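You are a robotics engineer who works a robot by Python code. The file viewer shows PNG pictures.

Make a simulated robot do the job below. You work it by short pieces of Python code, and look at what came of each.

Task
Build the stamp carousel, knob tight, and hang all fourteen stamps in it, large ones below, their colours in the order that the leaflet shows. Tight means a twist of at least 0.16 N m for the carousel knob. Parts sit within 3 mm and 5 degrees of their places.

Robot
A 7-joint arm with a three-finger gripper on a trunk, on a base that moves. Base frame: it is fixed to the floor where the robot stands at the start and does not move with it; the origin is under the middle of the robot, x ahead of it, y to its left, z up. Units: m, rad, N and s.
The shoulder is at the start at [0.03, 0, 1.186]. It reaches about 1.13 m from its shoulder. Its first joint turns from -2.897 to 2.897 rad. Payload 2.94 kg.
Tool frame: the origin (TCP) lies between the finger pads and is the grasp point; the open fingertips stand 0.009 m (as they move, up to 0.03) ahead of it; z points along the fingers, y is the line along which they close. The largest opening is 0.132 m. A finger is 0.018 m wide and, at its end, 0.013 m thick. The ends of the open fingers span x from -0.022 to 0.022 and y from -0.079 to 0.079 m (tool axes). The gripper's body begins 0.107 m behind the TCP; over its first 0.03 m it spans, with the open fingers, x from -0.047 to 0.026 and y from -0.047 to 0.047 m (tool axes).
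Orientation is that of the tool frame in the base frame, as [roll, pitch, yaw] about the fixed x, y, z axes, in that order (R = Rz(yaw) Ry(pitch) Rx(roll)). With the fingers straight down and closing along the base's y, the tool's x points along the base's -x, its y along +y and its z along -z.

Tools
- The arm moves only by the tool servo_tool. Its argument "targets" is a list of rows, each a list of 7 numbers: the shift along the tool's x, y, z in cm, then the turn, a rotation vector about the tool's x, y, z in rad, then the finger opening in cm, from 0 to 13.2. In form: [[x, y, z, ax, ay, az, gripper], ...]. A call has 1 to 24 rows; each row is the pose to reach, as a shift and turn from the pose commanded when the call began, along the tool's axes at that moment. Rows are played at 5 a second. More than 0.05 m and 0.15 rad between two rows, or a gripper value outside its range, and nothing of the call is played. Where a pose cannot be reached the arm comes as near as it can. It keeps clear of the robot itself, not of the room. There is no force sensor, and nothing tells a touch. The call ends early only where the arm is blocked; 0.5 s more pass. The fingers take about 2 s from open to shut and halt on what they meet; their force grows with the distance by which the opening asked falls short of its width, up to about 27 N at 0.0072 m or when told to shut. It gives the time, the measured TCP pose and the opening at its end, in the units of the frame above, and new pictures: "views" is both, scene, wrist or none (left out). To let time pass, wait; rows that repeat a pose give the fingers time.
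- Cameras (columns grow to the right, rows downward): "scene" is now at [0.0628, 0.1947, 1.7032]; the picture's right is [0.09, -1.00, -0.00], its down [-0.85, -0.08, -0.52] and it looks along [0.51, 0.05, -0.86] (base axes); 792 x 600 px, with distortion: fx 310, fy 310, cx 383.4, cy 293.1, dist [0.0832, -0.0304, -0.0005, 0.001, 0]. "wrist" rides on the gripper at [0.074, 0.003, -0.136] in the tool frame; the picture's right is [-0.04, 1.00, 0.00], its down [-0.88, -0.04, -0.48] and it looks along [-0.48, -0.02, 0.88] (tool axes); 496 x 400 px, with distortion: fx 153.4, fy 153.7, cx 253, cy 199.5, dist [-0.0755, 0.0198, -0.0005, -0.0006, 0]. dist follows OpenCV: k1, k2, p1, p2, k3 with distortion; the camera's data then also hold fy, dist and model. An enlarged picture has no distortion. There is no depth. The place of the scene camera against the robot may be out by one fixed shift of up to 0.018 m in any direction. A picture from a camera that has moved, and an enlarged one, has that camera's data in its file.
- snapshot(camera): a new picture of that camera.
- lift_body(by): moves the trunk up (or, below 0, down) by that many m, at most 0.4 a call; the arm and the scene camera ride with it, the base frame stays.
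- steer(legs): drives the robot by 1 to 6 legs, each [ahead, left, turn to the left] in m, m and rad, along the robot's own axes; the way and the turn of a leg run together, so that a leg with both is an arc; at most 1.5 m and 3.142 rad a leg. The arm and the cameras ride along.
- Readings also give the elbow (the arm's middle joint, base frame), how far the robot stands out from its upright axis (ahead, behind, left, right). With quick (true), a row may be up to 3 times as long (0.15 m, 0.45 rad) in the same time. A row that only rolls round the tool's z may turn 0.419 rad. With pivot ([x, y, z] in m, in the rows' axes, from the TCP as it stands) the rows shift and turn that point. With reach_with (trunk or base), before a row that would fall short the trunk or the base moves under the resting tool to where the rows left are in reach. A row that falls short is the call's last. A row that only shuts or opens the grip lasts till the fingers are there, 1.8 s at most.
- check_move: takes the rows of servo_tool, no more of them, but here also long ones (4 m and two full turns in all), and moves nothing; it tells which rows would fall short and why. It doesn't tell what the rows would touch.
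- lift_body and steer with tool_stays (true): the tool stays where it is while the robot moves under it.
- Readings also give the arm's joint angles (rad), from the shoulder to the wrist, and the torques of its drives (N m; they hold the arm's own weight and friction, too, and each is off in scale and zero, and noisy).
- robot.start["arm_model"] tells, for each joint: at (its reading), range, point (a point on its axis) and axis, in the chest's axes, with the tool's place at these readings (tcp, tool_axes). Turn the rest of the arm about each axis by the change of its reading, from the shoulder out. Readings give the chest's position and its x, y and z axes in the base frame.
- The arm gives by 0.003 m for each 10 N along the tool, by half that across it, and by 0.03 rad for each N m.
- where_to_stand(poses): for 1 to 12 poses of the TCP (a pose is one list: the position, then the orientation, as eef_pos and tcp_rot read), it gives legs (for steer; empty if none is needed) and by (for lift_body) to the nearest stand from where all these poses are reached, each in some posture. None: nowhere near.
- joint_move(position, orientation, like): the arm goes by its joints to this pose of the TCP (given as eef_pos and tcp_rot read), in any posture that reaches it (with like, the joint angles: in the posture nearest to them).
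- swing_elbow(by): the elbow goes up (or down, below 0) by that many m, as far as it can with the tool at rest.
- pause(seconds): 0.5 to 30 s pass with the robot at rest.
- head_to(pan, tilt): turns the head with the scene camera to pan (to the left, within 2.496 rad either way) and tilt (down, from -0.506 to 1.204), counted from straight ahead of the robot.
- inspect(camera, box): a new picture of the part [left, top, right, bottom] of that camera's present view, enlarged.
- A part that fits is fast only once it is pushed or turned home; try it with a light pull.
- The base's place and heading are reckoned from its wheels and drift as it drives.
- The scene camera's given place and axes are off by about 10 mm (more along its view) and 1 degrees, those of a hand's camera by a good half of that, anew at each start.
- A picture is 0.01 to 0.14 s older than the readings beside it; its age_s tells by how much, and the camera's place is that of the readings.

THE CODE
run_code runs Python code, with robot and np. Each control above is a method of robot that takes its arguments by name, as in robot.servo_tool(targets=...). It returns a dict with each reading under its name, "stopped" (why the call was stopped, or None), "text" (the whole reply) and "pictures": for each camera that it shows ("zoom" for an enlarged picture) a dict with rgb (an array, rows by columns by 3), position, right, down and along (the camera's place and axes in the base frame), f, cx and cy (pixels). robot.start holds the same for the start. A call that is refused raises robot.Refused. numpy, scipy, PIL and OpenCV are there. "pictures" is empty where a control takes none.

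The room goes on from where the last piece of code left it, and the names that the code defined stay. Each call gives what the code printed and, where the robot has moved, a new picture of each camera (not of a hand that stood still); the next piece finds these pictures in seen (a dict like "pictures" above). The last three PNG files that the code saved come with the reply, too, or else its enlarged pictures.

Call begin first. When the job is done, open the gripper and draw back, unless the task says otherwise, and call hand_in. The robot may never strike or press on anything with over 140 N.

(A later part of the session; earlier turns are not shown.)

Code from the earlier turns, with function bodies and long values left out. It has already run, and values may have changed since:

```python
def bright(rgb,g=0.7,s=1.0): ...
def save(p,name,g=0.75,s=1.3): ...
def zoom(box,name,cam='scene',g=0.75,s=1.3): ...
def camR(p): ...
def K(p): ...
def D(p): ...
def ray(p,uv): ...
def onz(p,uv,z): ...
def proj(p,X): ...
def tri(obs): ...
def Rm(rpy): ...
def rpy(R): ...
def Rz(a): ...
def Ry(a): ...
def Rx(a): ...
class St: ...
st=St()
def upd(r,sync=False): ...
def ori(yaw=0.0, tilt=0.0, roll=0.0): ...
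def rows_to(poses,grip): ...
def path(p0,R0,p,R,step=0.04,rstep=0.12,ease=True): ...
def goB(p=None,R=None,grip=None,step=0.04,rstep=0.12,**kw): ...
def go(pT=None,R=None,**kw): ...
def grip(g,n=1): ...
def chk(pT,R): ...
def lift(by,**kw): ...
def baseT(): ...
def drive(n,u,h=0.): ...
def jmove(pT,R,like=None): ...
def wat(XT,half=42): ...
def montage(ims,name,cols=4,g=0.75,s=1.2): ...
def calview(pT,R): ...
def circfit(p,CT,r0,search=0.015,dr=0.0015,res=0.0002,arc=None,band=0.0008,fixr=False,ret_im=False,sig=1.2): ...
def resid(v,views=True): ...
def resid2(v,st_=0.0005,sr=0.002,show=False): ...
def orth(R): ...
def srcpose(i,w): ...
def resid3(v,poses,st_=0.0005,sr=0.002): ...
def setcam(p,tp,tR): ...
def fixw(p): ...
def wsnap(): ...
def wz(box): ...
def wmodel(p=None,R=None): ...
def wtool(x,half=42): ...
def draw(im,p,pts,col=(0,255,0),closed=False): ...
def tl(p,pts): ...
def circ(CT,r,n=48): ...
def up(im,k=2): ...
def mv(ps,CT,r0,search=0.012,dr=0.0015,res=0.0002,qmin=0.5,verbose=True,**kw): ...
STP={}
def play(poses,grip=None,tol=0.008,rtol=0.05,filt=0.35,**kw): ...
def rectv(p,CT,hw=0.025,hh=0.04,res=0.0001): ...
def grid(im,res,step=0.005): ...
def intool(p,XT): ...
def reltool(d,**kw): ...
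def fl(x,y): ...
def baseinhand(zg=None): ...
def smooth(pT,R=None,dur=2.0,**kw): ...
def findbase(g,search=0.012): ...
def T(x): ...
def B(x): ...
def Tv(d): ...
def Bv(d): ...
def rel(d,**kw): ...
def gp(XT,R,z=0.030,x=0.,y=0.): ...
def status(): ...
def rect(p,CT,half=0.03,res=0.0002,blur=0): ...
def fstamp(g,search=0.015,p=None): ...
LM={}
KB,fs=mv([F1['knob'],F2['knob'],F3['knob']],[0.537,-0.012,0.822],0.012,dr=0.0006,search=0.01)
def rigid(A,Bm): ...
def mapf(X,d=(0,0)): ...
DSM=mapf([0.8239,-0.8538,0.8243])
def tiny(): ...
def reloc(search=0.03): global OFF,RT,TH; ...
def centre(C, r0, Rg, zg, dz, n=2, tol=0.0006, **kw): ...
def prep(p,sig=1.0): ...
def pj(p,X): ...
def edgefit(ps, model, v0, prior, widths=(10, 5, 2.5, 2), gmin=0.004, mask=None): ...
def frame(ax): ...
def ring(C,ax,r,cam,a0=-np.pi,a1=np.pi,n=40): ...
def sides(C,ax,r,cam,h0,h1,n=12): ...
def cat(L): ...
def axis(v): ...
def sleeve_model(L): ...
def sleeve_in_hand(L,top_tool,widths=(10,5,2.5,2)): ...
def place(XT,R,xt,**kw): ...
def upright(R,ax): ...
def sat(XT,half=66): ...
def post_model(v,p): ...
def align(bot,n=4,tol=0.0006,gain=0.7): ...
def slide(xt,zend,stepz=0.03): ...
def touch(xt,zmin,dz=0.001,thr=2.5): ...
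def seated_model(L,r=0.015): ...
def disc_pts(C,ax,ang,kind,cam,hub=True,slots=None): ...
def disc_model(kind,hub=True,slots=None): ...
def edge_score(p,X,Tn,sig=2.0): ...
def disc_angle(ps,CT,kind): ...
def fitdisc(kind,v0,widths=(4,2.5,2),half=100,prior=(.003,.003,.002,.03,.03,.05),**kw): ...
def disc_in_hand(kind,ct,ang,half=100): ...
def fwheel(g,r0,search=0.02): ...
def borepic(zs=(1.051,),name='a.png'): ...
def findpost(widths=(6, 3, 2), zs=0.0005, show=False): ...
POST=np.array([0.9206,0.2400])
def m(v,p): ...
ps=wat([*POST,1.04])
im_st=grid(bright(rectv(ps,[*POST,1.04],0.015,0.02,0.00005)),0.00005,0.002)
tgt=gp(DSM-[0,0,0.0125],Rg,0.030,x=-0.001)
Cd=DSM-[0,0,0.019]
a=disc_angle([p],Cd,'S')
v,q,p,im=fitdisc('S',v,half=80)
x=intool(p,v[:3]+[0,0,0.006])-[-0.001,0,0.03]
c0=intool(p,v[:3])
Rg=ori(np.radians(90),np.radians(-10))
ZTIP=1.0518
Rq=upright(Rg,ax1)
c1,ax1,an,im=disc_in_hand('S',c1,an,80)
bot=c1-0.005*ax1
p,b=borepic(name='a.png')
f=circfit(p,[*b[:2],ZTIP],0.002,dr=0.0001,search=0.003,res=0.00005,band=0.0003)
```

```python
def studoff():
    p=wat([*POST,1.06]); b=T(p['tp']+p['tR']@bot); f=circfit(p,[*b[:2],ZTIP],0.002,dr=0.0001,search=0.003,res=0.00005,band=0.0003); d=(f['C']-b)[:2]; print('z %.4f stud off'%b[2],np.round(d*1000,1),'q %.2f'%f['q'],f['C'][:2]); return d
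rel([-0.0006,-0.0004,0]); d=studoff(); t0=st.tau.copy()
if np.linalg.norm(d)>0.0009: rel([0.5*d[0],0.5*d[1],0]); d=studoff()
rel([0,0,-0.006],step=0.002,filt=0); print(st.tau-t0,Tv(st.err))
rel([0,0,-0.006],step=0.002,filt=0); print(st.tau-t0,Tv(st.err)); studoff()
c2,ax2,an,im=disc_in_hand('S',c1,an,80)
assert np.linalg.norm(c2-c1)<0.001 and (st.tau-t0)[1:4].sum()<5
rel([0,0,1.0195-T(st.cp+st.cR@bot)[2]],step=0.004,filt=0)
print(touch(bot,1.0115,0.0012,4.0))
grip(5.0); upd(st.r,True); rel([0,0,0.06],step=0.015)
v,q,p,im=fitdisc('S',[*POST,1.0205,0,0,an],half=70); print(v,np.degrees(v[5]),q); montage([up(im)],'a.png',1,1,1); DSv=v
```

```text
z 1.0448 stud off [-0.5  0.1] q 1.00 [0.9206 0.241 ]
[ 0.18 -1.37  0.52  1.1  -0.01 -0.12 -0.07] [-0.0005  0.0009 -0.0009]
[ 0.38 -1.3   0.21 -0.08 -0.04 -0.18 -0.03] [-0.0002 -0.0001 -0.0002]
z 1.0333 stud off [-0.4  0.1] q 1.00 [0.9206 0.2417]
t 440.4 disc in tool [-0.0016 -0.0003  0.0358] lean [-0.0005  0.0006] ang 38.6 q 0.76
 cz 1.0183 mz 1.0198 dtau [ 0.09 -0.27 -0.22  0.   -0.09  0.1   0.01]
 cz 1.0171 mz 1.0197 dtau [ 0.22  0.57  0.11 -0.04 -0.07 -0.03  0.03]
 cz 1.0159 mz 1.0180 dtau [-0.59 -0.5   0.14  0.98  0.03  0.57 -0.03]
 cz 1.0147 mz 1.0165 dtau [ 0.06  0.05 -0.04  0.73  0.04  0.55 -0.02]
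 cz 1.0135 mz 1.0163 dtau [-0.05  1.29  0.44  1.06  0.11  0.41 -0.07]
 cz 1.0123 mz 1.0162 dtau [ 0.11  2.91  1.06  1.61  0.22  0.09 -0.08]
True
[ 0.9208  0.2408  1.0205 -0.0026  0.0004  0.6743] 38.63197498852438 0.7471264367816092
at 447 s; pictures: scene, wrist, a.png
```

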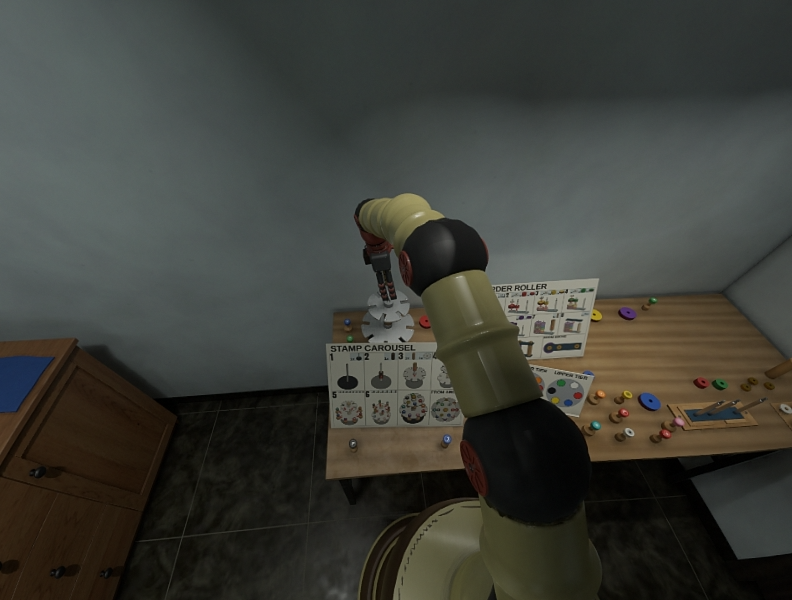

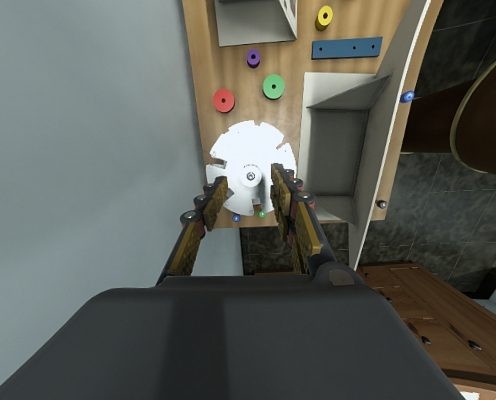

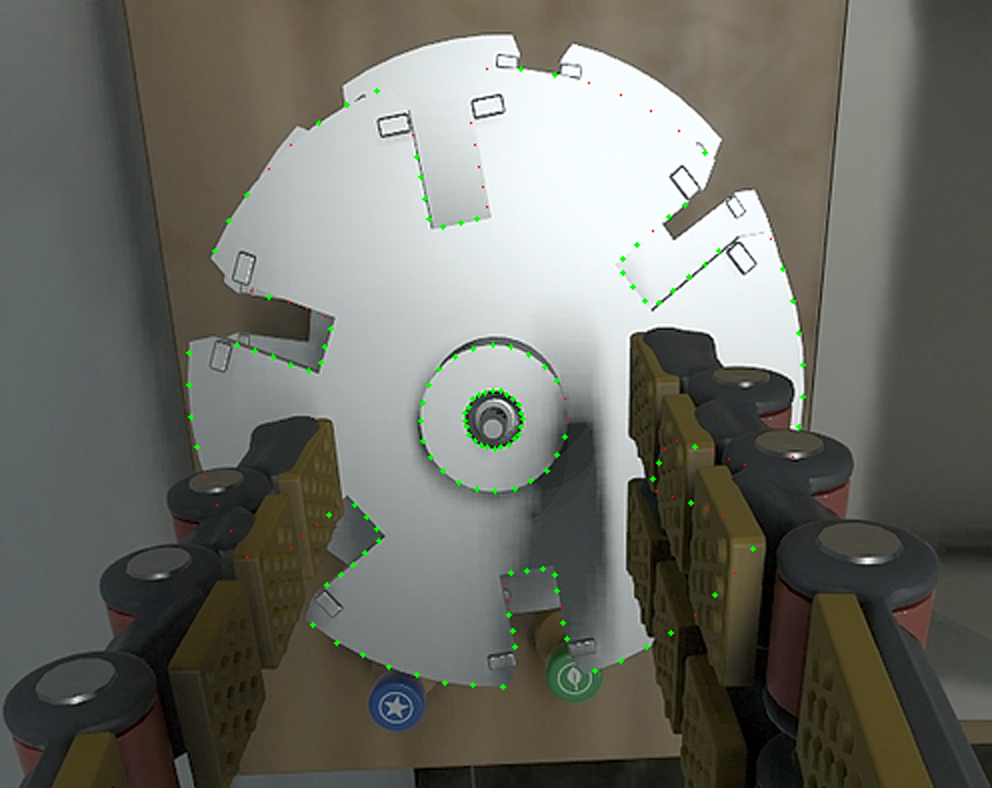

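```python
POST=np.array([0.9207,0.2407])
R0=ori(0,0)
go([0.90,0.24,1.22],Rg); go([0.62,0.0,1.28],R0); lift(-0.12); 
go([0.545,-0.0115,1.10],R0); go([0.540,-0.0115,0.90],R0,grip=4.8); status()
f=circfit(wat(KB),[KB[0],KB[1],0.8249],0.012,dr=0.0003,search=0.012); print(f['C'],f['r'],f['q']); KB=f['C']
go([KB[0],KB[1],0.842],R0,step=0.015)
C,p=centre(KB,0.012,R0,0.030,0.0205,n=3,tol=0.0011,dr=0.0003,search=0.005); status(); montage([up(p['rgb'])],'a.png',1)
```

```text
tcpT [ 0.5424 -0.0111  0.8996] err mm [ 1.6  0.3 -0.3] rot [ 0.0036 -0.0019 -0.0053] w 0.0484 
 q [ 0.344 -0.026  0.897  1.948  0.016  0.318 -0.374] tau [ -1.03 -20.77 -12.44  -8.43   0.11   0.     0.01] base [ 0.1647  0.1189 -0.0226] elbow [0.3794 0.0481 1.5464] chest z 1.2102
[ 0.5376 -0.0095  0.8249] 0.012046608212141856 0.8666666666666667
 centre [ 0.538  -0.0088  0.8249] r 12.08 q 0.99 off mm [-1.1  1.5  7. ]
 centre [ 0.5381 -0.0094  0.8249] r 12.11 q 1.00 off mm [0.7 0.1 0.5]
tcpT [ 0.5395 -0.0098  0.8349] err mm [ 0.6 -1.   0.1] rot [-0.003  -0.0011 -0.0023] w 0.0484 
 q [ 0.333  0.105  0.981  1.866 -0.023  0.187 -0.328] tau [ -1.81 -22.59 -12.14  -6.66   0.08   0.07   0.03] base [ 0.1647  0.1189 -0.0226] elbow [0.4226 0.0334 1.5038] chest z 1.2102
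at 461 s; pictures: scene, wrist, a.png
```

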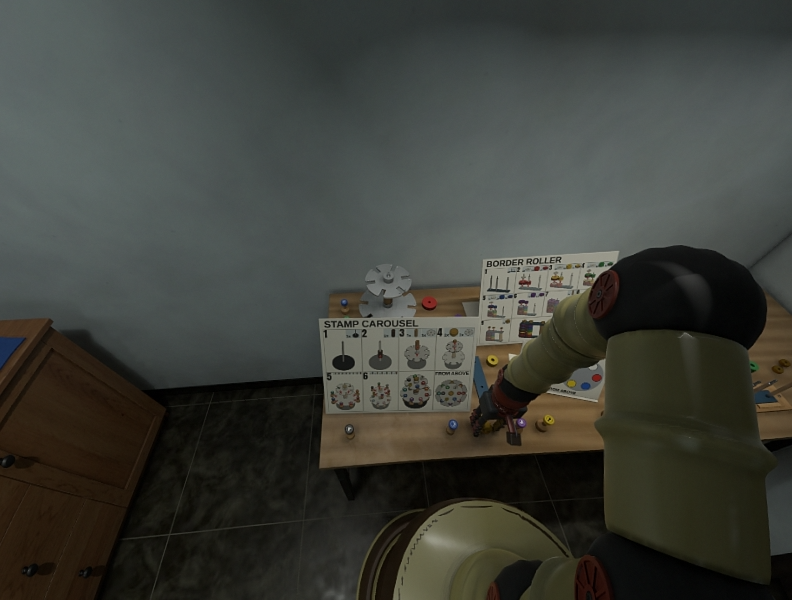

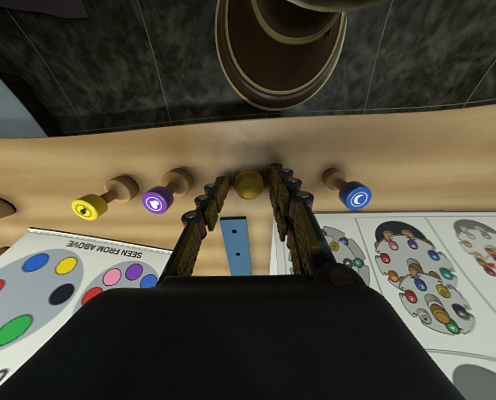

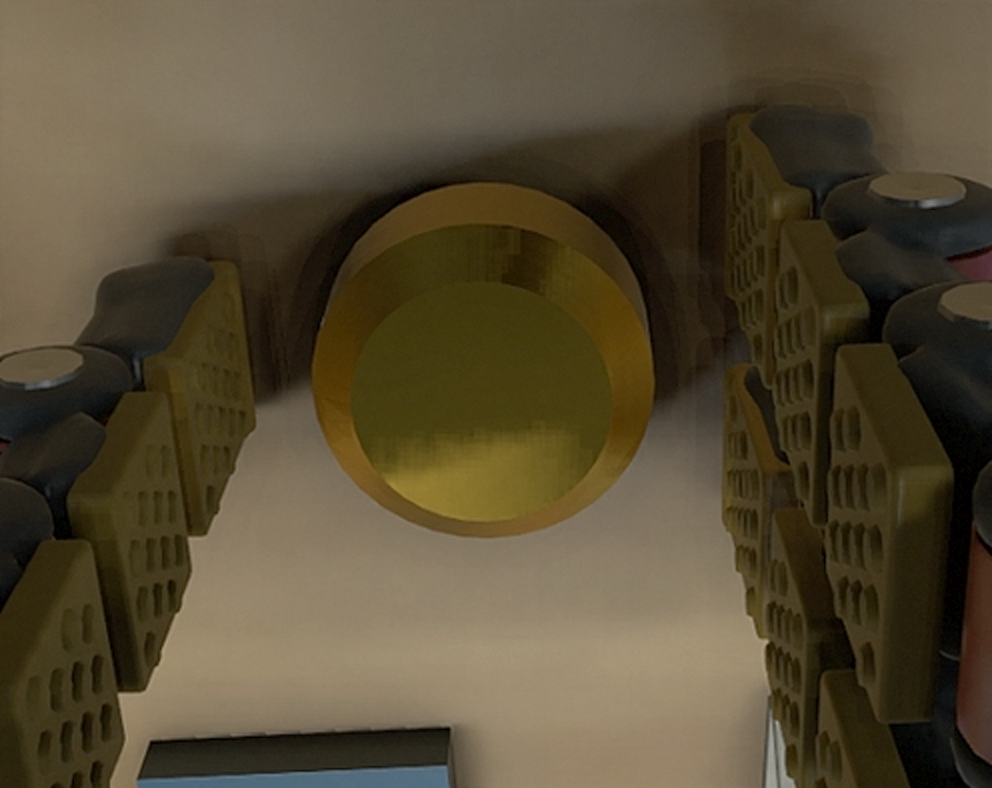

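```python
def km(v,p):
    C=B([v[0],v[1],v[2]]); ax=np.array([0,0,1.]); c=p['position']
    return cat([ring(C,ax,v[3],c,n=40),ring(C-v[4]*ax,ax,0.016,c,n=40),ring(C-v[5]*ax,ax,0.016,c,-1.1,1.1,20)])
v,q,ims=edgefit([p],km,[*C,0.012,0.005,0.021],[.002,.002,.002,.001,.003,.005],(10,5,2.5,2)); print(v,q)
KH1,KH2,KR=v[4],v[5],v[3]
def knob_model(v,p):
    C=B(v[:3]); ax=axis(v); c=p['position']
    return cat([ring(C,ax,KR,c,n=40),ring(C-KH1*ax,ax,0.016,c,n=40),ring(C-KH2*ax,ax,0.016,c,-1.1,1.1,20)])
def knob_fit(kt,widths=(6,3,2),tiltp=0.03,show=True):
    p=wat(T(st.p+st.R@kt)); C=T(p['tp']+p['tR']@kt); v,q,ims=edgefit([p],knob_model,[*C,0,0],[.002,.002,.002,tiltp,tiltp],widths); x=intool(p,v[:3])
    if show: print(' knob',v,'in tool',x,'q %.2f'%q)
    return x,v,q,p,ims[0]
k0=intool(p,v[:3]); print(k0)
grip(0.0); print(st.w); rel([0,0,0.015],step=0.006)
k1,v,q,p,im=knob_fit(k0)
go([0.545,-0.0115,1.10],R0); lift(0.12); go([0.62,0.05,1.24],R0); go([0.90,0.22,1.20],R0); 
go([*POST,1.16],ori(2.9-np.pi/2,0)); go([*POST,1.12],ori(2.9,0)); status()
k1,v,q,p,im2=knob_fit(k1)
vd,qd,pd,imd=fitdisc('S',DSv,half=70,hub=False); print(vd,qd)
montage([ims[0],im,im2,imd],'a.png',4,1,1)
```

```text
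[ 0.5376 -0.0093  0.8261  0.012   0.0041  0.0162] 0.98
[0.0012 0.0001 0.0088]
0.0306
 knob [ 0.5385 -0.009   0.8406 -0.0008  0.0009] in tool [0.001  0.0002 0.0083] q 0.92
tcpT [0.919  0.2395 1.1192] err mm [-1.1 -0.8 -0.5] rot [-0.0028  0.0005 -0.003 ] w 0.0306 
 q [-0.188  0.663  0.394  1.079 -0.002  1.    -2.73 ] tau [ -0.81 -44.37 -18.12 -19.41   0.09   0.07   0.02] base [ 0.1647  0.1189 -0.0226] elbow [0.5501 0.1751 1.5776] chest z 1.3299
 knob [0.92   0.2395 1.111  0.0071 0.0059] in tool [0.0009 0.0002 0.0086] q 0.94
[ 0.9206  0.2413  1.0205 -0.0013  0.      0.662 ] 0.5555555555555556
at 479 s; pictures: scene, wrist, a.png
```

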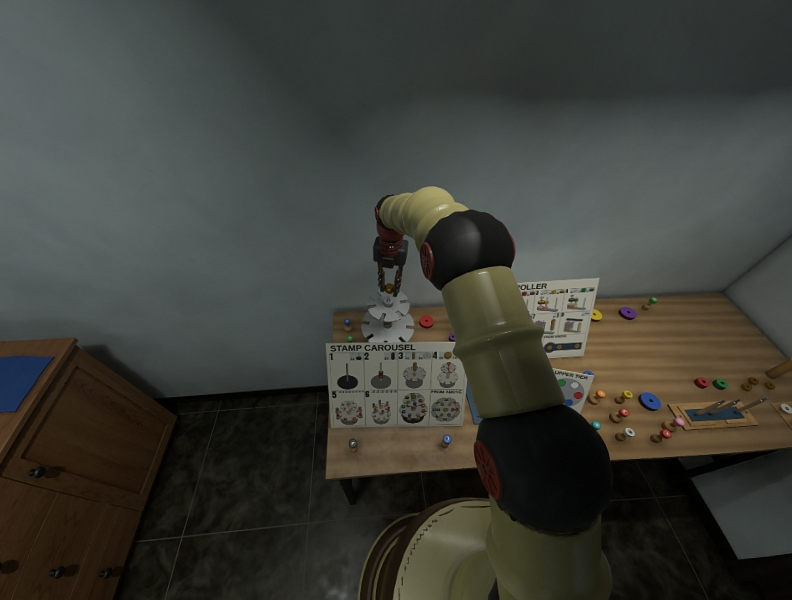

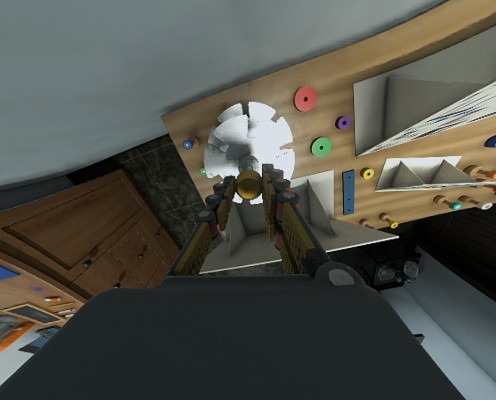

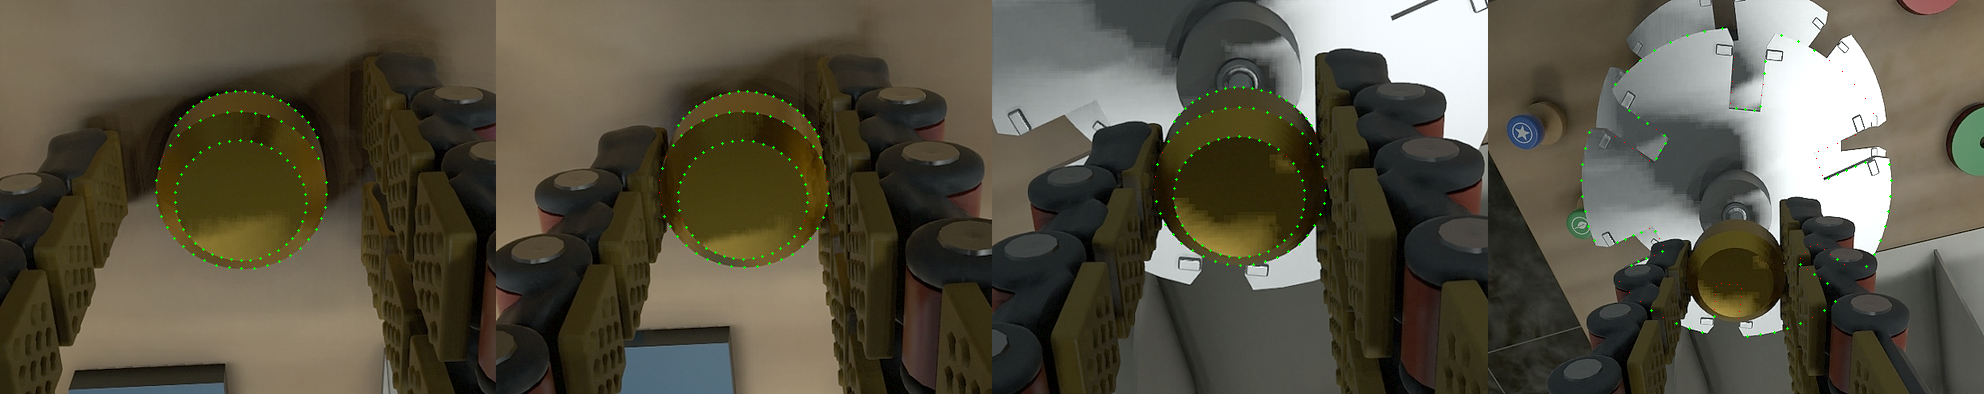

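```python
POST=np.array([0.9207,0.2409])
kb=k1+np.array([0,0,0.026]); Rk=ori(2.9,0)
def updisc(v0=None,half=72,widths=(4,2.5,2)):
    v0=DSv if v0 is None else v0
    p=wat([*POST,1.0205],half)
    def m(v,p):
        C=B(v[:3]); ax=np.array([0,0,1.]); return cat([disc_pts(C,ax,v[3],'S',p['position'],False),ring(C,ax,0.016,p['position'],-1.0,1.0,12)])
    def mask(p,uv):
        # drop points hidden by the fingers and knob
        a=pj(p,np.array(tl(p,[[0.024,0,0.03]])))[0]; b=pj(p,np.array(tl(p,[[0,-0.05,0.03],[0,0.05,0.03]])))
        return ~((uv[:,1]>a[1])&(uv[:,0]>b[0,0])&(uv[:,0]<b[1,0]))
    v,q,ims=edgefit([p],m,[*POST,1.0205,v0[5]],[.003,.003,.001,.05],widths,mask=mask,gmin=0.003); return v,q,p,ims[0]
def kalign(n=3,tol=0.0005):
    for i in range(n):
        v,q,p,im=updisc(); b=T(p['tp']+p['tR']@kb); d=b[:2]-v[:2]; print(' bottom z %.4f (over disc %.4f) off'%(b[2],b[2]-v[2]),np.round(d*1000,1),v,'q %.2f'%q)
        if np.linalg.norm(d)<tol or i==n-1: break
        rel([-0.6*d[0],-0.6*d[1],0])
    return im
place([*POST,ZTIP+0.02],Rk,kb,step=0.01); place([*POST,ZTIP+0.003],Rk,kb,step=0.006)
im=kalign(4)
print(touch(kb,1.0405,0.001,4.5))
k2,v,q,p,im2=knob_fit(k1); im3=kalign(1)
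montage([im,im2,im3],'a.png',3,1,1)
```

```text
bottom z 1.0554 (over disc 0.0341) off [ 0.1 -0.5] [0.9208 0.2415 1.0212 0.6648] q 0.66
 bottom z 1.0553 (over disc 0.0340) off [-0.7 -1.1] [0.921  0.2417 1.0214 0.6635] q 0.67
 bottom z 1.0548 (over disc 0.0338) off [-0.3 -0. ] [0.921  0.2419 1.021  0.6638] q 0.67
 cz 1.0538 mz 1.0538 dtau [ 0.56 -0.05  0.03 -0.17  0.05  0.09 -0.06]
 cz 1.0528 mz 1.0521 dtau [-0.16 -0.04 -0.02 -0.34  0.01  0.06  0.01]
 cz 1.0518 mz 1.0517 dtau [-0.5  -0.07  0.1  -0.02  0.03  0.14  0.  ]
 cz 1.0508 mz 1.0520 dtau [-0.22 -0.06  0.28 -0.43  0.08 -0.23  0.01]
 cz 1.0498 mz 1.0498 dtau [-0.38 -0.2  -0.63 -0.85  0.07 -0.18  0.02]
 cz 1.0488 mz 1.0498 dtau [-0.37  0.29  0.34 -0.98  0.11 -0.45 -0.02]
 cz 1.0478 mz 1.0483 dtau [-0.19  0.03 -0.03 -1.09  0.14 -0.37 -0.07]
 cz 1.0468 mz 1.0478 dtau [-0.73 -0.39 -0.75 -1.33  0.23 -0.52 -0.05]
 cz 1.0458 mz 1.0459 dtau [-0.85 -1.97 -0.92 -2.39  0.03 -0.53  0.08]
 cz 1.0448 mz 1.0459 dtau [-0.2  -0.99 -0.07 -0.61  0.27 -0.64 -0.07]
 cz 1.0438 mz 1.0459 dtau [-0.57  1.82  0.53 -0.3   0.14 -0.64 -0.01]
 cz 1.0428 mz 1.0459 dtau [-0.73  3.39  1.21  0.84  0.13 -0.69 -0.01]
True
 knob [ 0.9206  0.2409  1.0715 -0.0005  0.0008] in tool [0.0008 0.0003 0.0087] q 0.96
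 bottom z 1.0456 (over disc 0.0248) off [-0.3 -0.3] [0.9209 0.2412 1.0208 0.6638] q 0.64
at 488 s; pictures: scene, wrist, a.png
```

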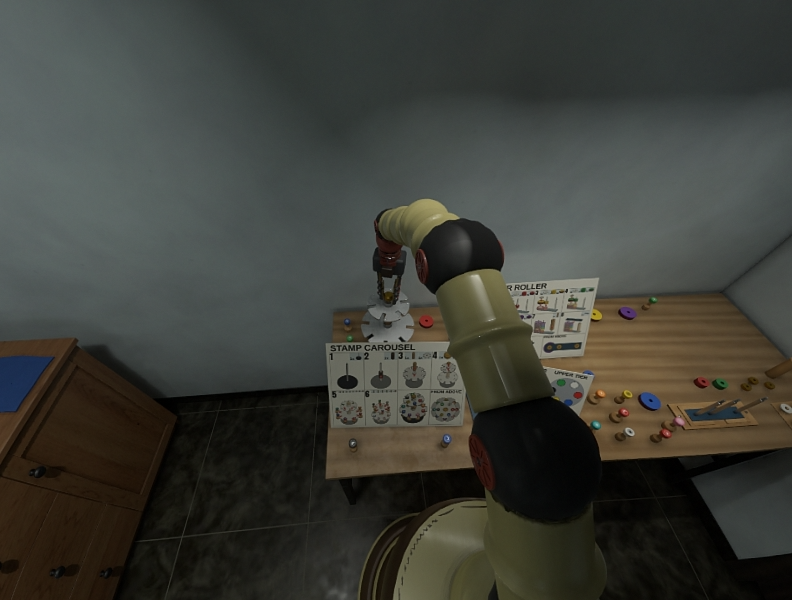

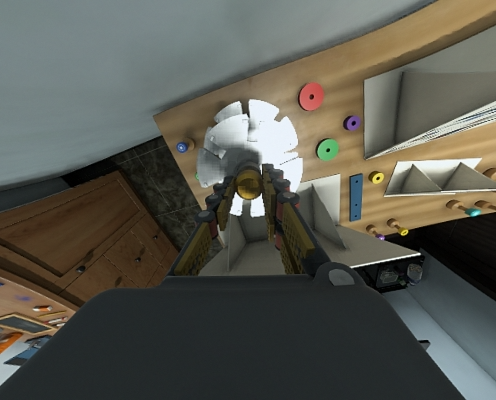

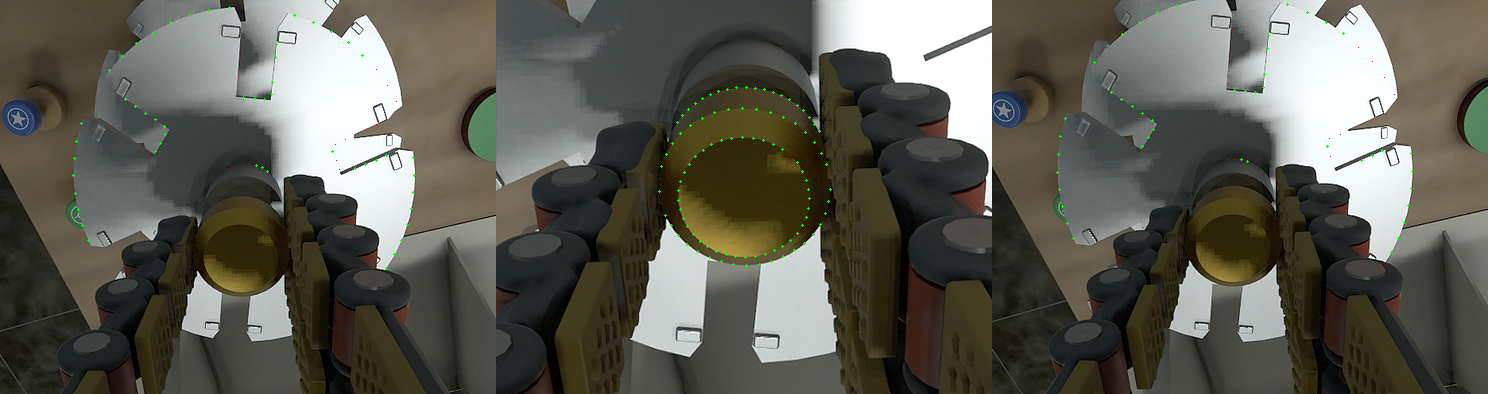

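```python
KN_=St(); KN_.turn=0.; KN_.log=[]
def twist(da,kt,pitch=0.001,n=None):
    n=n or max(1,int(np.ceil(abs(da)/0.14))); P=st.cp+st.cR@kt; poses=[]
    for i in range(1,n+1):
        a=da*i/n; Rr=Rz(-a)@st.cR; poses.append((P-np.array([0,0,pitch*a/(2*np.pi)])-Rr@kt,Rr))
    play(poses,filt=0)
def stroke(kt,qend=2.75,seg=0.28,thr=0.13):
    out=[]
    while st.q[6]<qend-0.05:
        da=min(seg,qend-st.q[6]); twist(da,kt); KN_.turn+=da
        z=T(st.p+st.R@kt)[2]; KN_.log.append((KN_.turn,st.q[6],z,*st.tau)); out.append(st.tau[6])
        if abs(st.tau[6])>thr:
            r=upd(robot.pause(seconds=0.5)); 
            if abs(st.tau[6])>thr: print('torque',out[-1],st.tau[6]); print(np.round(out,2)); return True
    L=np.array(KN_.log[-len(out):]); print('turns %.2f'%(KN_.turn/2/np.pi),'tau7',np.round(out,2),'\n top z',np.round(L[::3,2],4),'tau2',np.round(L[::3,4],1),'tau1',np.round(L[::3,3],1)); return False
hit=stroke(k2); status()
k3,v,q,p,im2=knob_fit(k2); im3=kalign(1); montage([im2,im3],'a.png',2,1,1)
```

```text
turns 0.87 tau7 [-0.04  0.01 -0.01  0.04  0.01 -0.04  0.05  0.08  0.05 -0.06 -0.02 -0.03  0.    0.   -0.03  0.04  0.05  0.02  0.02  0.07] 
 top z [1.0717 1.0713 1.0719 1.0712 1.071  1.0705 1.0702] tau2 [-42.3 -40.9 -40.7 -40.8 -41.  -41.  -40.9] tau1 [-2.1 -2.3 -3.4 -3.2 -2.6 -4.8 -3. ]
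tcpT [0.9204 0.2413 1.0789] err mm [ 0.1 -0.6  2.4] rot [-0.0009  0.0014  0.0065] w 0.0306 
 q [-0.19   0.71   0.41   1.073  0.     0.942  2.745] tau [ -2.59 -40.71 -16.29 -16.56   0.17  -0.04   0.07] base [ 0.1647  0.1189 -0.0226] elbow [0.5578 0.1798 1.5587] chest z 1.3309
 knob [0.9209 0.2409 1.0706 0.0011 0.0004] in tool [0.0007 0.0004 0.0084] q 0.98
 bottom z 1.0444 (over disc 0.0236) off [ 0.1 -0.2] [0.921  0.2414 1.0208 0.6667] q 0.72
at 502 s; pictures: scene, wrist, a.png
```

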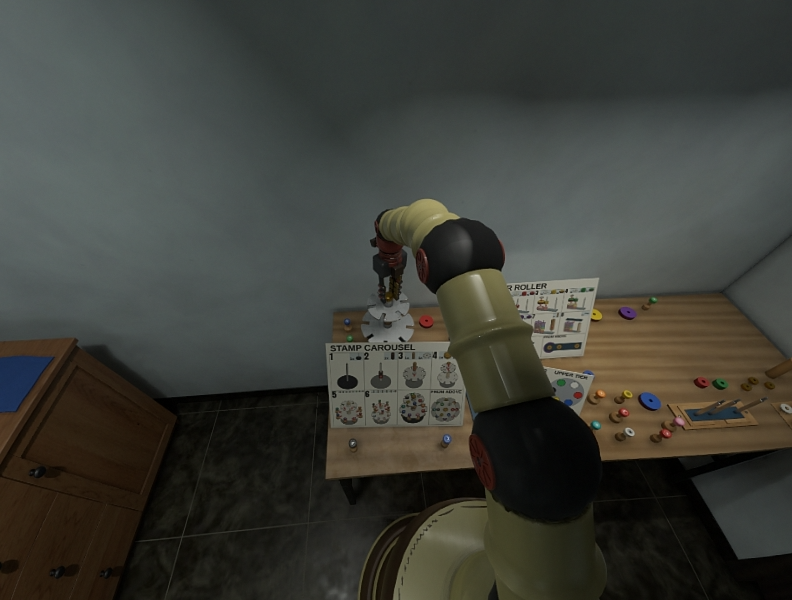

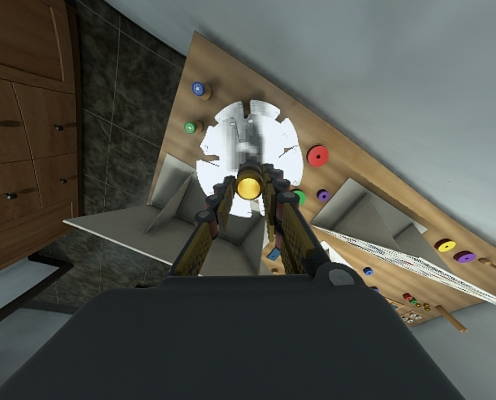

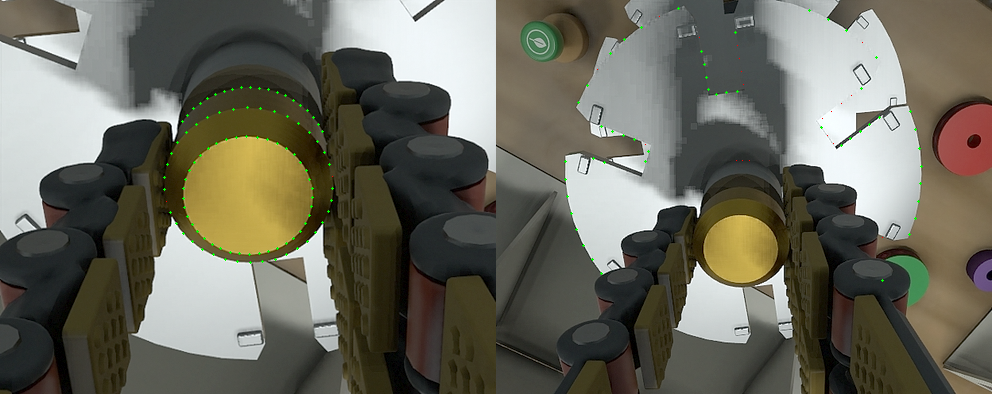

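```python
rel([0,0,0.0048],step=0.002,filt=0); print('pull: top z',T(st.p+st.R@k3)[2],'cmd',T(st.cp+st.cR@k3)[2],st.tau); kalign(1)
rel([0,0,-0.0024],filt=0)
KT=np.array([0.0007,0.0003,0.0085])
def regrip(qstart=-2.75):
    grip(4.6)
    st.cp=st.cp+0.5*(st.p-st.cp)
    da=qstart-st.q[6]; n=int(np.ceil(abs(da)/0.14)); P=st.cp.copy()
    play([(P,Rz(-da*i/n)@st.cR) for i in range(1,n+1)])
    yaw=np.arctan2(*(-Tv(st.cR[:,0]))[1::-1]); goB(None,ori(yaw,0))
    kt=KT.copy()
    for i in range(3):
        x,v,q,p,im=knob_fit(kt,(10,5,2.5,2),0.005,show=False); d=x-KT; kt=x
        if np.linalg.norm(d)<0.0008 or i==2: break
        reltool(0.7*d); kt=x-0.7*d
    print(' regrip: knob',v[:3],'off',np.round(d*1000,1),'q %.2f'%q); assert q>0.6
    grip(0.0); x,v,q,p,im=knob_fit(x,(6,3,2),0.005,show=False); print(' gripped',st.w,x,st.tau)
    return x
k=regrip(); rel([0,0,-0.0008],filt=0); hit=stroke(k); kalign(1)
if not hit:
    k=regrip(); rel([0,0,-0.0008],filt=0); hit=stroke(k,seg=0.2); kalign(1)
tiny()
```

```text
pull: top z 1.070516085720947 cmd 1.0729541053852854 [ -2.78 -51.65 -20.53 -21.28   0.44   0.13  -0.05]
 bottom z 1.0444 (over disc 0.0237) off [ 0.  -0.2] [0.9211 0.2415 1.0207 0.6667] q 0.72
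 regrip: knob [0.9199 0.2409 1.0709] off [0.1 0.7 0.1] q 0.99
 gripped 0.0308 [0.0004 0.0002 0.0085] [ -2.54 -43.61 -17.91 -18.44   0.27  -0.09   0.02]
turns 1.75 tau7 [ 0.05 -0.01  0.   -0.02 -0.02 -0.02 -0.03  0.01  0.01  0.    0.03  0.03 -0.01  0.03 -0.01  0.01 -0.01  0.05  0.02  0.02] 
 top z [1.0704 1.0707 1.0707 1.0706 1.0702 1.0694 1.0704] tau2 [-42.3 -39.5 -41.7 -41.2 -41.4 -43.6 -41. ] tau1 [-2.3  0.   0.1 -2.1 -2.6 -3.  -2.6]
 bottom z 1.0435 (over disc 0.0225) off [ 0.3 -0.1] [0.9207 0.2413 1.021  0.665 ] q 0.73
 regrip: knob [0.9201 0.2411 1.07  ] off [-0.8 -0.2 -0.9] q 0.98
 gripped 0.0308 [0.0002 0.0003 0.0082] [ -1.9  -44.46 -16.9  -16.32   0.12   0.36   0.02]
turns 2.62 tau7 [-0.03  0.05  0.04  0.    0.03  0.07  0.07  0.06  0.05  0.    0.04  0.02  0.04  0.04  0.01  0.03  0.03  0.02  0.05 -0.02 -0.04  0.01  0.01 -0.01  0.04  0.01
 -0.02 -0.02] 
 top z [1.0696 1.0695 1.0694 1.0698 1.0697 1.0689 1.0698 1.0697 1.0678 1.0677] tau2 [-41.2 -40.4 -40.6 -42.9 -40.9 -41.2 -40.4 -41.8 -43.  -42.5] tau1 [ 0.5  0.6  0.4  0.5 -2.6 -0.6  0.4 -2.4 -2.2 -2.6]
 bottom z 1.0415 (over disc 0.0214) off [0.5 0.1] [0.9208 0.2417 1.0201 0.6679] q 0.75
at 563 s; pictures: scene, wrist, a.png
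```

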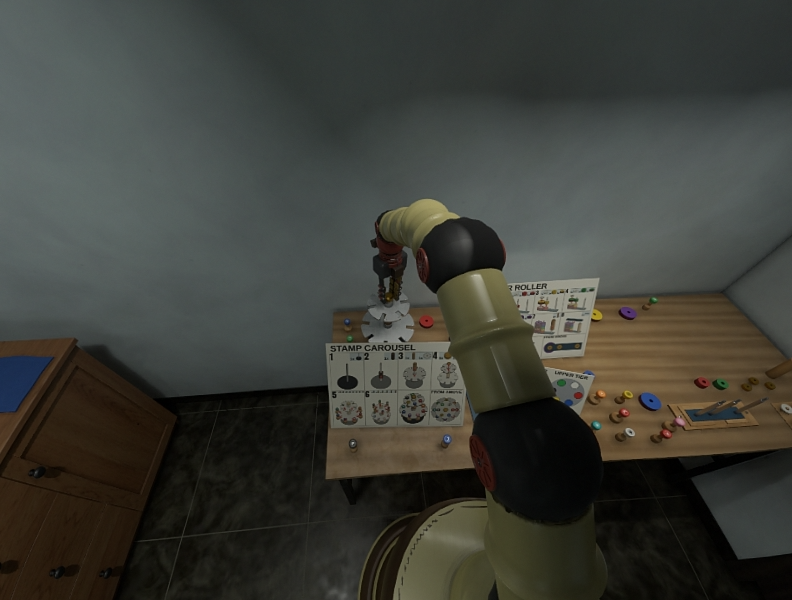

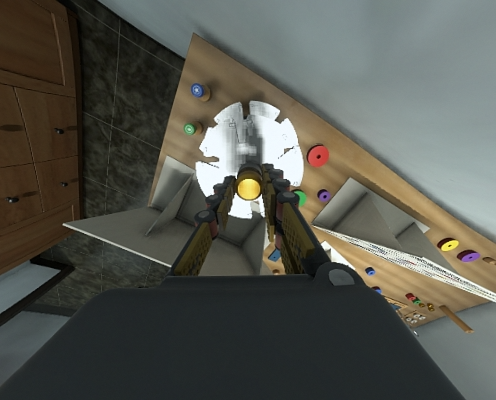

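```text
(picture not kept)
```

```python
k=regrip(); rel([0,0,-0.0006],filt=0); hit=stroke(k,seg=0.1,thr=0.12); kalign(1); status(); tiny()
```

```text
regrip: knob [0.9208 0.2418 1.0686] off [0.7 0.1 0.3] q 0.99
 gripped 0.0313 [0.0012 0.0001 0.0089] [ -3.8  -44.59 -17.76 -17.92   0.52  -0.36   0.03]
turns 3.50 tau7 [-0.01  0.03  0.02  0.02  0.04  0.02  0.04  0.04  0.04  0.08  0.07  0.04  0.01 -0.02  0.07  0.01  0.05  0.05  0.07  0.09  0.06  0.05  0.04  0.05 -0.02 -0.01
  0.07  0.03  0.05  0.07  0.04  0.    0.03  0.09  0.04  0.    0.06  0.04  0.02  0.03  0.03  0.04  0.1   0.05  0.03  0.    0.03  0.01  0.03  0.09  0.02  0.03
  0.04  0.05  0.03] 
 top z [1.0688 1.0684 1.0683 1.0683 1.0678 1.0684 1.0683 1.0682 1.0689 1.069  1.069  1.068  1.0679 1.0687 1.0686 1.0685 1.0691 1.0691 1.069 ] tau2 [-42.2 -40.8 -41.  -41.5 -42.6 -41.1 -40.8 -40.6 -42.6 -43.2 -42.7 -44.1 -43.4 -43.1 -44.9 -44.4 -44.  -43.8 -43.7] tau1 [-1.9 -2.2 -2.5 -3.2 -3.3 -3.  -3.4 -3.  -2.4 -2.9 -3.6 -5.4 -4.8 -2.7 -2.9 -2.4 -3.1 -3.2 -3.4]
 bottom z 1.0425 (over disc 0.0213) off [ 0.2 -0.2] [0.9211 0.2417 1.0212 0.665 ] q 0.75
tcpT [0.9214 0.2407 1.0779] err mm [ 1.2 -0.3  2. ] rot [-0.0019  0.0008 -0.001 ] w 0.0311 
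 q [-0.19   0.712  0.405  1.084  0.     0.935  2.756] tau [ -3.36 -43.71 -16.98 -16.31   0.29   0.7    0.03] base [ 0.1647  0.1189 -0.0226] elbow [0.5559 0.1797 1.5624] chest z 1.3297
at 604 s; pictures: scene, wrist, a.png
```

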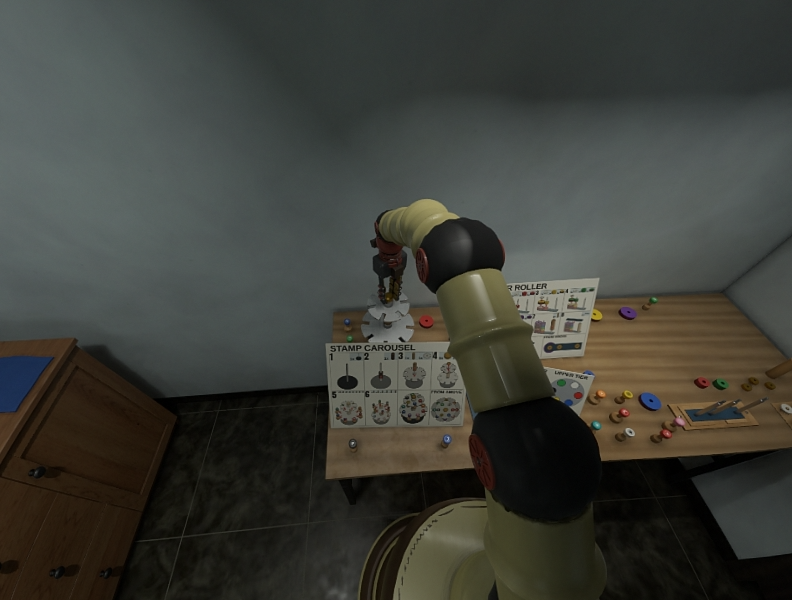

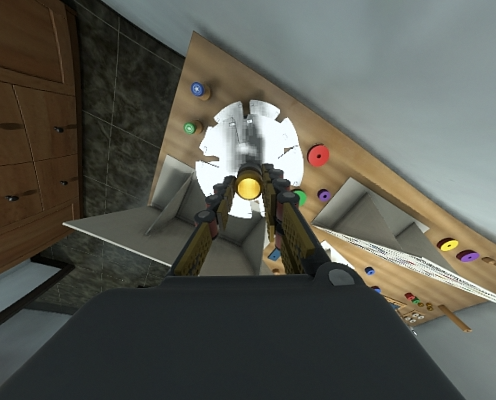

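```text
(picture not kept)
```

```python
k=regrip(); kb=k+[0,0,0.026]; rel([0,0,-0.0006],filt=0); hit=stroke(k,seg=0.1,thr=0.12); kalign(1); status(); tiny()
```

```text
regrip: knob [0.9194 0.241  1.0679] off [-0.   0.2  0.2] q 0.96
 gripped 0.0309 [0.0008 0.0003 0.0087] [ -1.05 -44.26 -17.57 -18.04   0.02   0.01   0.05]
torque 0.21 0.18
[ 0.04  0.05  0.05  0.02  0.07  0.04  0.06  0.03 -0.01  0.09  0.02  0.03 -0.02  0.03 -0.05  0.06  0.05  0.05  0.01  0.03 -0.01  0.06  0.04  0.06  0.03  0.01
  0.08  0.1   0.12  0.21]
 bottom z 1.0414 (over disc 0.0208) off [-0.9 -0.3] [0.9208 0.2417 1.0206 0.6727] q 0.73
tcpT [0.921  0.2407 1.077 ] err mm [ 0.  -0.2  1.3] rot [0.0006 0.0002 0.0039] w 0.0302 
 q [-0.19   0.719  0.401  1.079  0.     0.937  0.244] tau [ -1.96 -43.63 -18.16 -19.05   0.3   -0.36   0.18] base [ 0.1647  0.1189 -0.0226] elbow [0.5575 0.1785 1.5609] chest z 1.3294
at 632 s; pictures: scene, wrist, a.png
```

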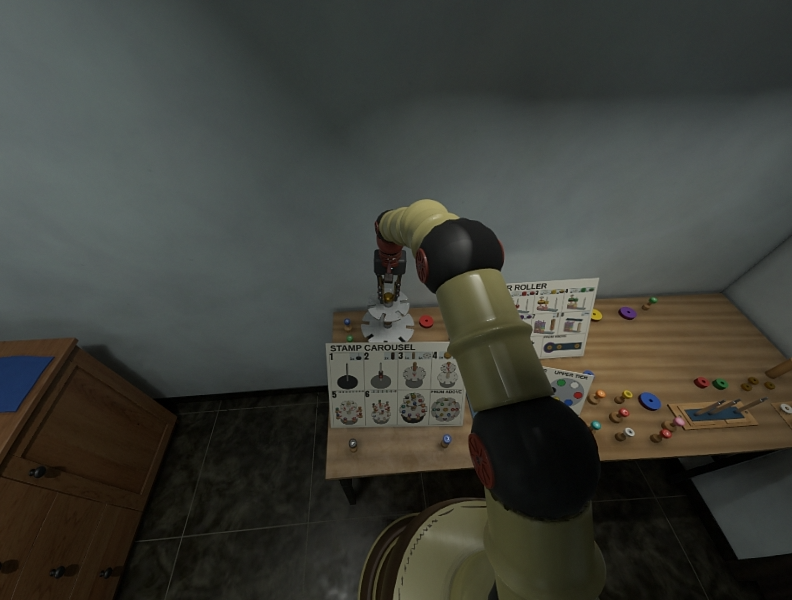

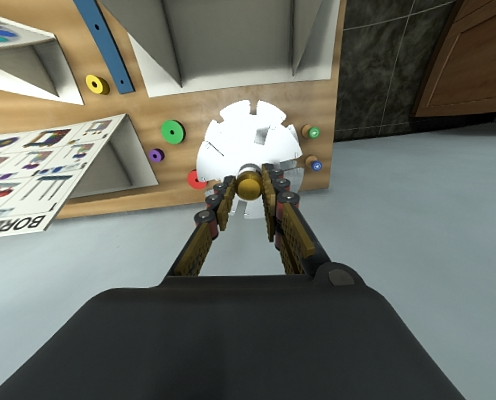

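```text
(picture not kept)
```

```python
def avg7(n=5):
    a=[st.tau[6]]
    for i in range(n-1): upd(robot.pause(seconds=0.5)); a.append(st.tau[6])
    return np.mean(a),a
print('start',avg7(), st.q[6])
for i in range(10):
    twist(0.05,k); KN_.turn+=0.05; m,a=avg7(4); v,q,p,im=updisc(); print('q7 %.3f tau7 %.3f'%(st.q[6],m),a,'disc ang %.3f'%v[3],st.w)
    if m>0.31: break
print(avg7(6)); tiny()
```

```text
start (np.float64(0.20800000000000002), [np.float64(0.18), np.float64(0.22), np.float64(0.22), np.float64(0.21), np.float64(0.21)]) 0.243
q7 0.291 tau7 0.198 [np.float64(0.13), np.float64(0.23), np.float64(0.17), np.float64(0.26)] disc ang 0.671 0.0302
q7 0.342 tau7 0.212 [np.float64(0.24), np.float64(0.23), np.float64(0.23), np.float64(0.15)] disc ang 0.671 0.0302
q7 0.387 tau7 0.205 [np.float64(0.17), np.float64(0.27), np.float64(0.2), np.float64(0.18)] disc ang 0.670 0.0309
q7 0.438 tau7 0.247 [np.float64(0.28), np.float64(0.24), np.float64(0.2), np.float64(0.27)] disc ang 0.663 0.0309
q7 0.480 tau7 0.275 [np.float64(0.26), np.float64(0.33), np.float64(0.28), np.float64(0.23)] disc ang 0.661 0.0309
q7 0.536 tau7 0.270 [np.float64(0.15), np.float64(0.3), np.float64(0.35), np.float64(0.28)] disc ang 0.660 0.0309
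q7 0.583 tau7 0.307 [np.float64(0.3), np.float64(0.34), np.float64(0.29), np.float64(0.3)] disc ang 0.667 0.0309
q7 0.635 tau7 0.387 [np.float64(0.43), np.float64(0.41), np.float64(0.32), np.float64(0.39)] disc ang 0.668 0.0309
(np.float64(0.3316666666666667), [np.float64(0.39), np.float64(0.34), np.float64(0.31), np.float64(0.29), np.float64(0.34), np.float64(0.32)])
at 653 s; pictures: scene, wrist, a.png
```

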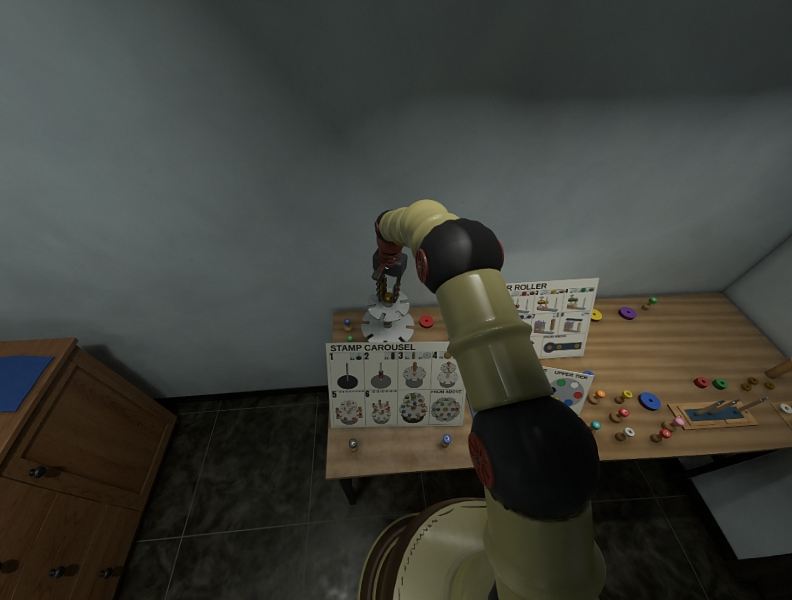

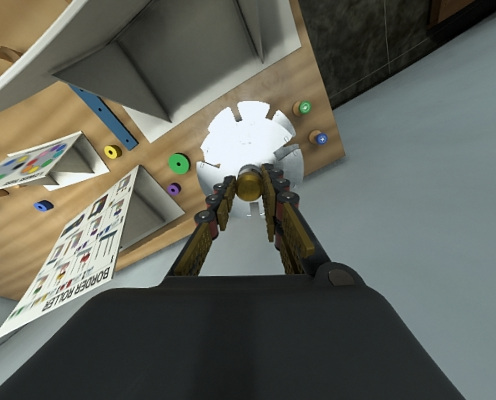

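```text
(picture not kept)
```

```python
grip(5.0); upd(st.r,True); print('zero',avg7(6)[0])
rel([0,0,0.07],step=0.02)
AL=np.radians(16); ZTOP=0.8597
def stamp_model(rf):
    def m(v,p):
        C=B(v[:3]); ax=axis(v); c=p['position']
        return cat([ring(C,ax,0.00725,c,n=36),sides(C,ax,0.012,c,-0.012,-0.003,5),ring(C-0.0138*ax,ax,0.0119,c,-1.2,1.2,16),ring(C-0.002*ax,ax,0.0118,c,2.2,2*np.pi-2.2,10),
                    sides(C,ax,rf,c,-0.056,-0.045,6),ring(C-0.0578*ax,ax,rf-0.0002,c,-1.2,1.2,20)])
    return m
def stamp_fit(xt,rf,widths=(6,3,1.5,1.5),tiltp=0.05,show=True,p=None):
    if p is None: p=wat(T(st.p+st.R@xt)-[0,0,0.02])
    C=T(p['tp']+p['tR']@xt); f=circfit(p,C,0.00725,dr=0.0002,search=0.005,res=0.00015,band=0.0004)
    if f['q']>0.6: C=f['C']
    v,q,ims=edgefit([p],stamp_model(rf),[*C,0,0],[.002,.002,.002,tiltp,tiltp],widths); x=intool(p,v[:3]); ax=p['tR'].T@axis(v)
    if show: print(' stamp',v[:3],'lean',np.round(v[3:],3),'in tool',x,'q %.2f ring %.2f'%(q,f['q']))
    return x,ax,v,q,p,ims[0]
RF={k:(0.0115 if k in ('yellowS','redS','white','black','blueS','greenS') else 0.016) for k in STP}
OV=0.0097   # fingertip centre below the head's top
def approach(name,yaw,al=AL,opening=3.8,zh=0.07):
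    Rg=ori(np.radians(yaw),al); C=STP[name].copy(); XG=np.array([0.001,0.0002,0.030])
    tgt=lambda C:C-[0,0,OV]-Tv(Rg@XG)
    go(tgt(C)+[0,0,zh],Rg,grip=opening); go(tgt(C)+[0,0,0.022],Rg,step=0.02)
    f=fstamp(C,0.012); print(name,'found',f['C'],'d',np.round((f['C']-C)[:2]*1000,1),'q %.2f'%f['q']); assert f['q']>0.7; C=f['C']
    go(tgt(C),Rg,step=0.008)
    xt=st.R.T@(B(C)-st.p)
    for i in range(3):
        x,ax,v,q,p,im=stamp_fit(xt,RF[name],tiltp=0.002,show=False); d=x-OV*ax-XG
        print('  off mm',np.round(d*1000,1),'top z %.4f q %.2f'%(v[2],q)); assert q>0.5
        if np.linalg.norm(d)<0.0013 or i==2: break
        reltool(0.7*d); xt=x-0.7*d
    return x,im
print(chk(STP['blueL']+[0,0,0.02],ori(np.radians(-60),AL)))
go([0.94,0.39,1.15],ori(np.radians(-60),AL))
x,im=approach('blueL',-60); status(); montage([up(im)],'a.png',1,1,1)
```

```text
zero 0.04
every row is in reach
blueL found [0.9726 0.3943 0.8597] d [1.1 1.1] q 1.00
  off mm [-0.4 -0.3 -0.1] top z 0.8602 q 0.89
tcpT [0.9701 0.4012 0.8793] err mm [0.9 0.4 0.1] rot [ 0.0012  0.0022 -0.0016] w 0.0376 
 q [-0.463  1.318  0.264  0.592 -0.339  0.967  1.682] tau [ -1.87 -51.37 -17.4  -17.76  -0.43  -0.02   0.05] base [ 0.1647  0.1189 -0.0226] elbow [0.5975 0.3029 1.3428] chest z 1.3289
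at 665 s; pictures: scene, wrist, a.png
```

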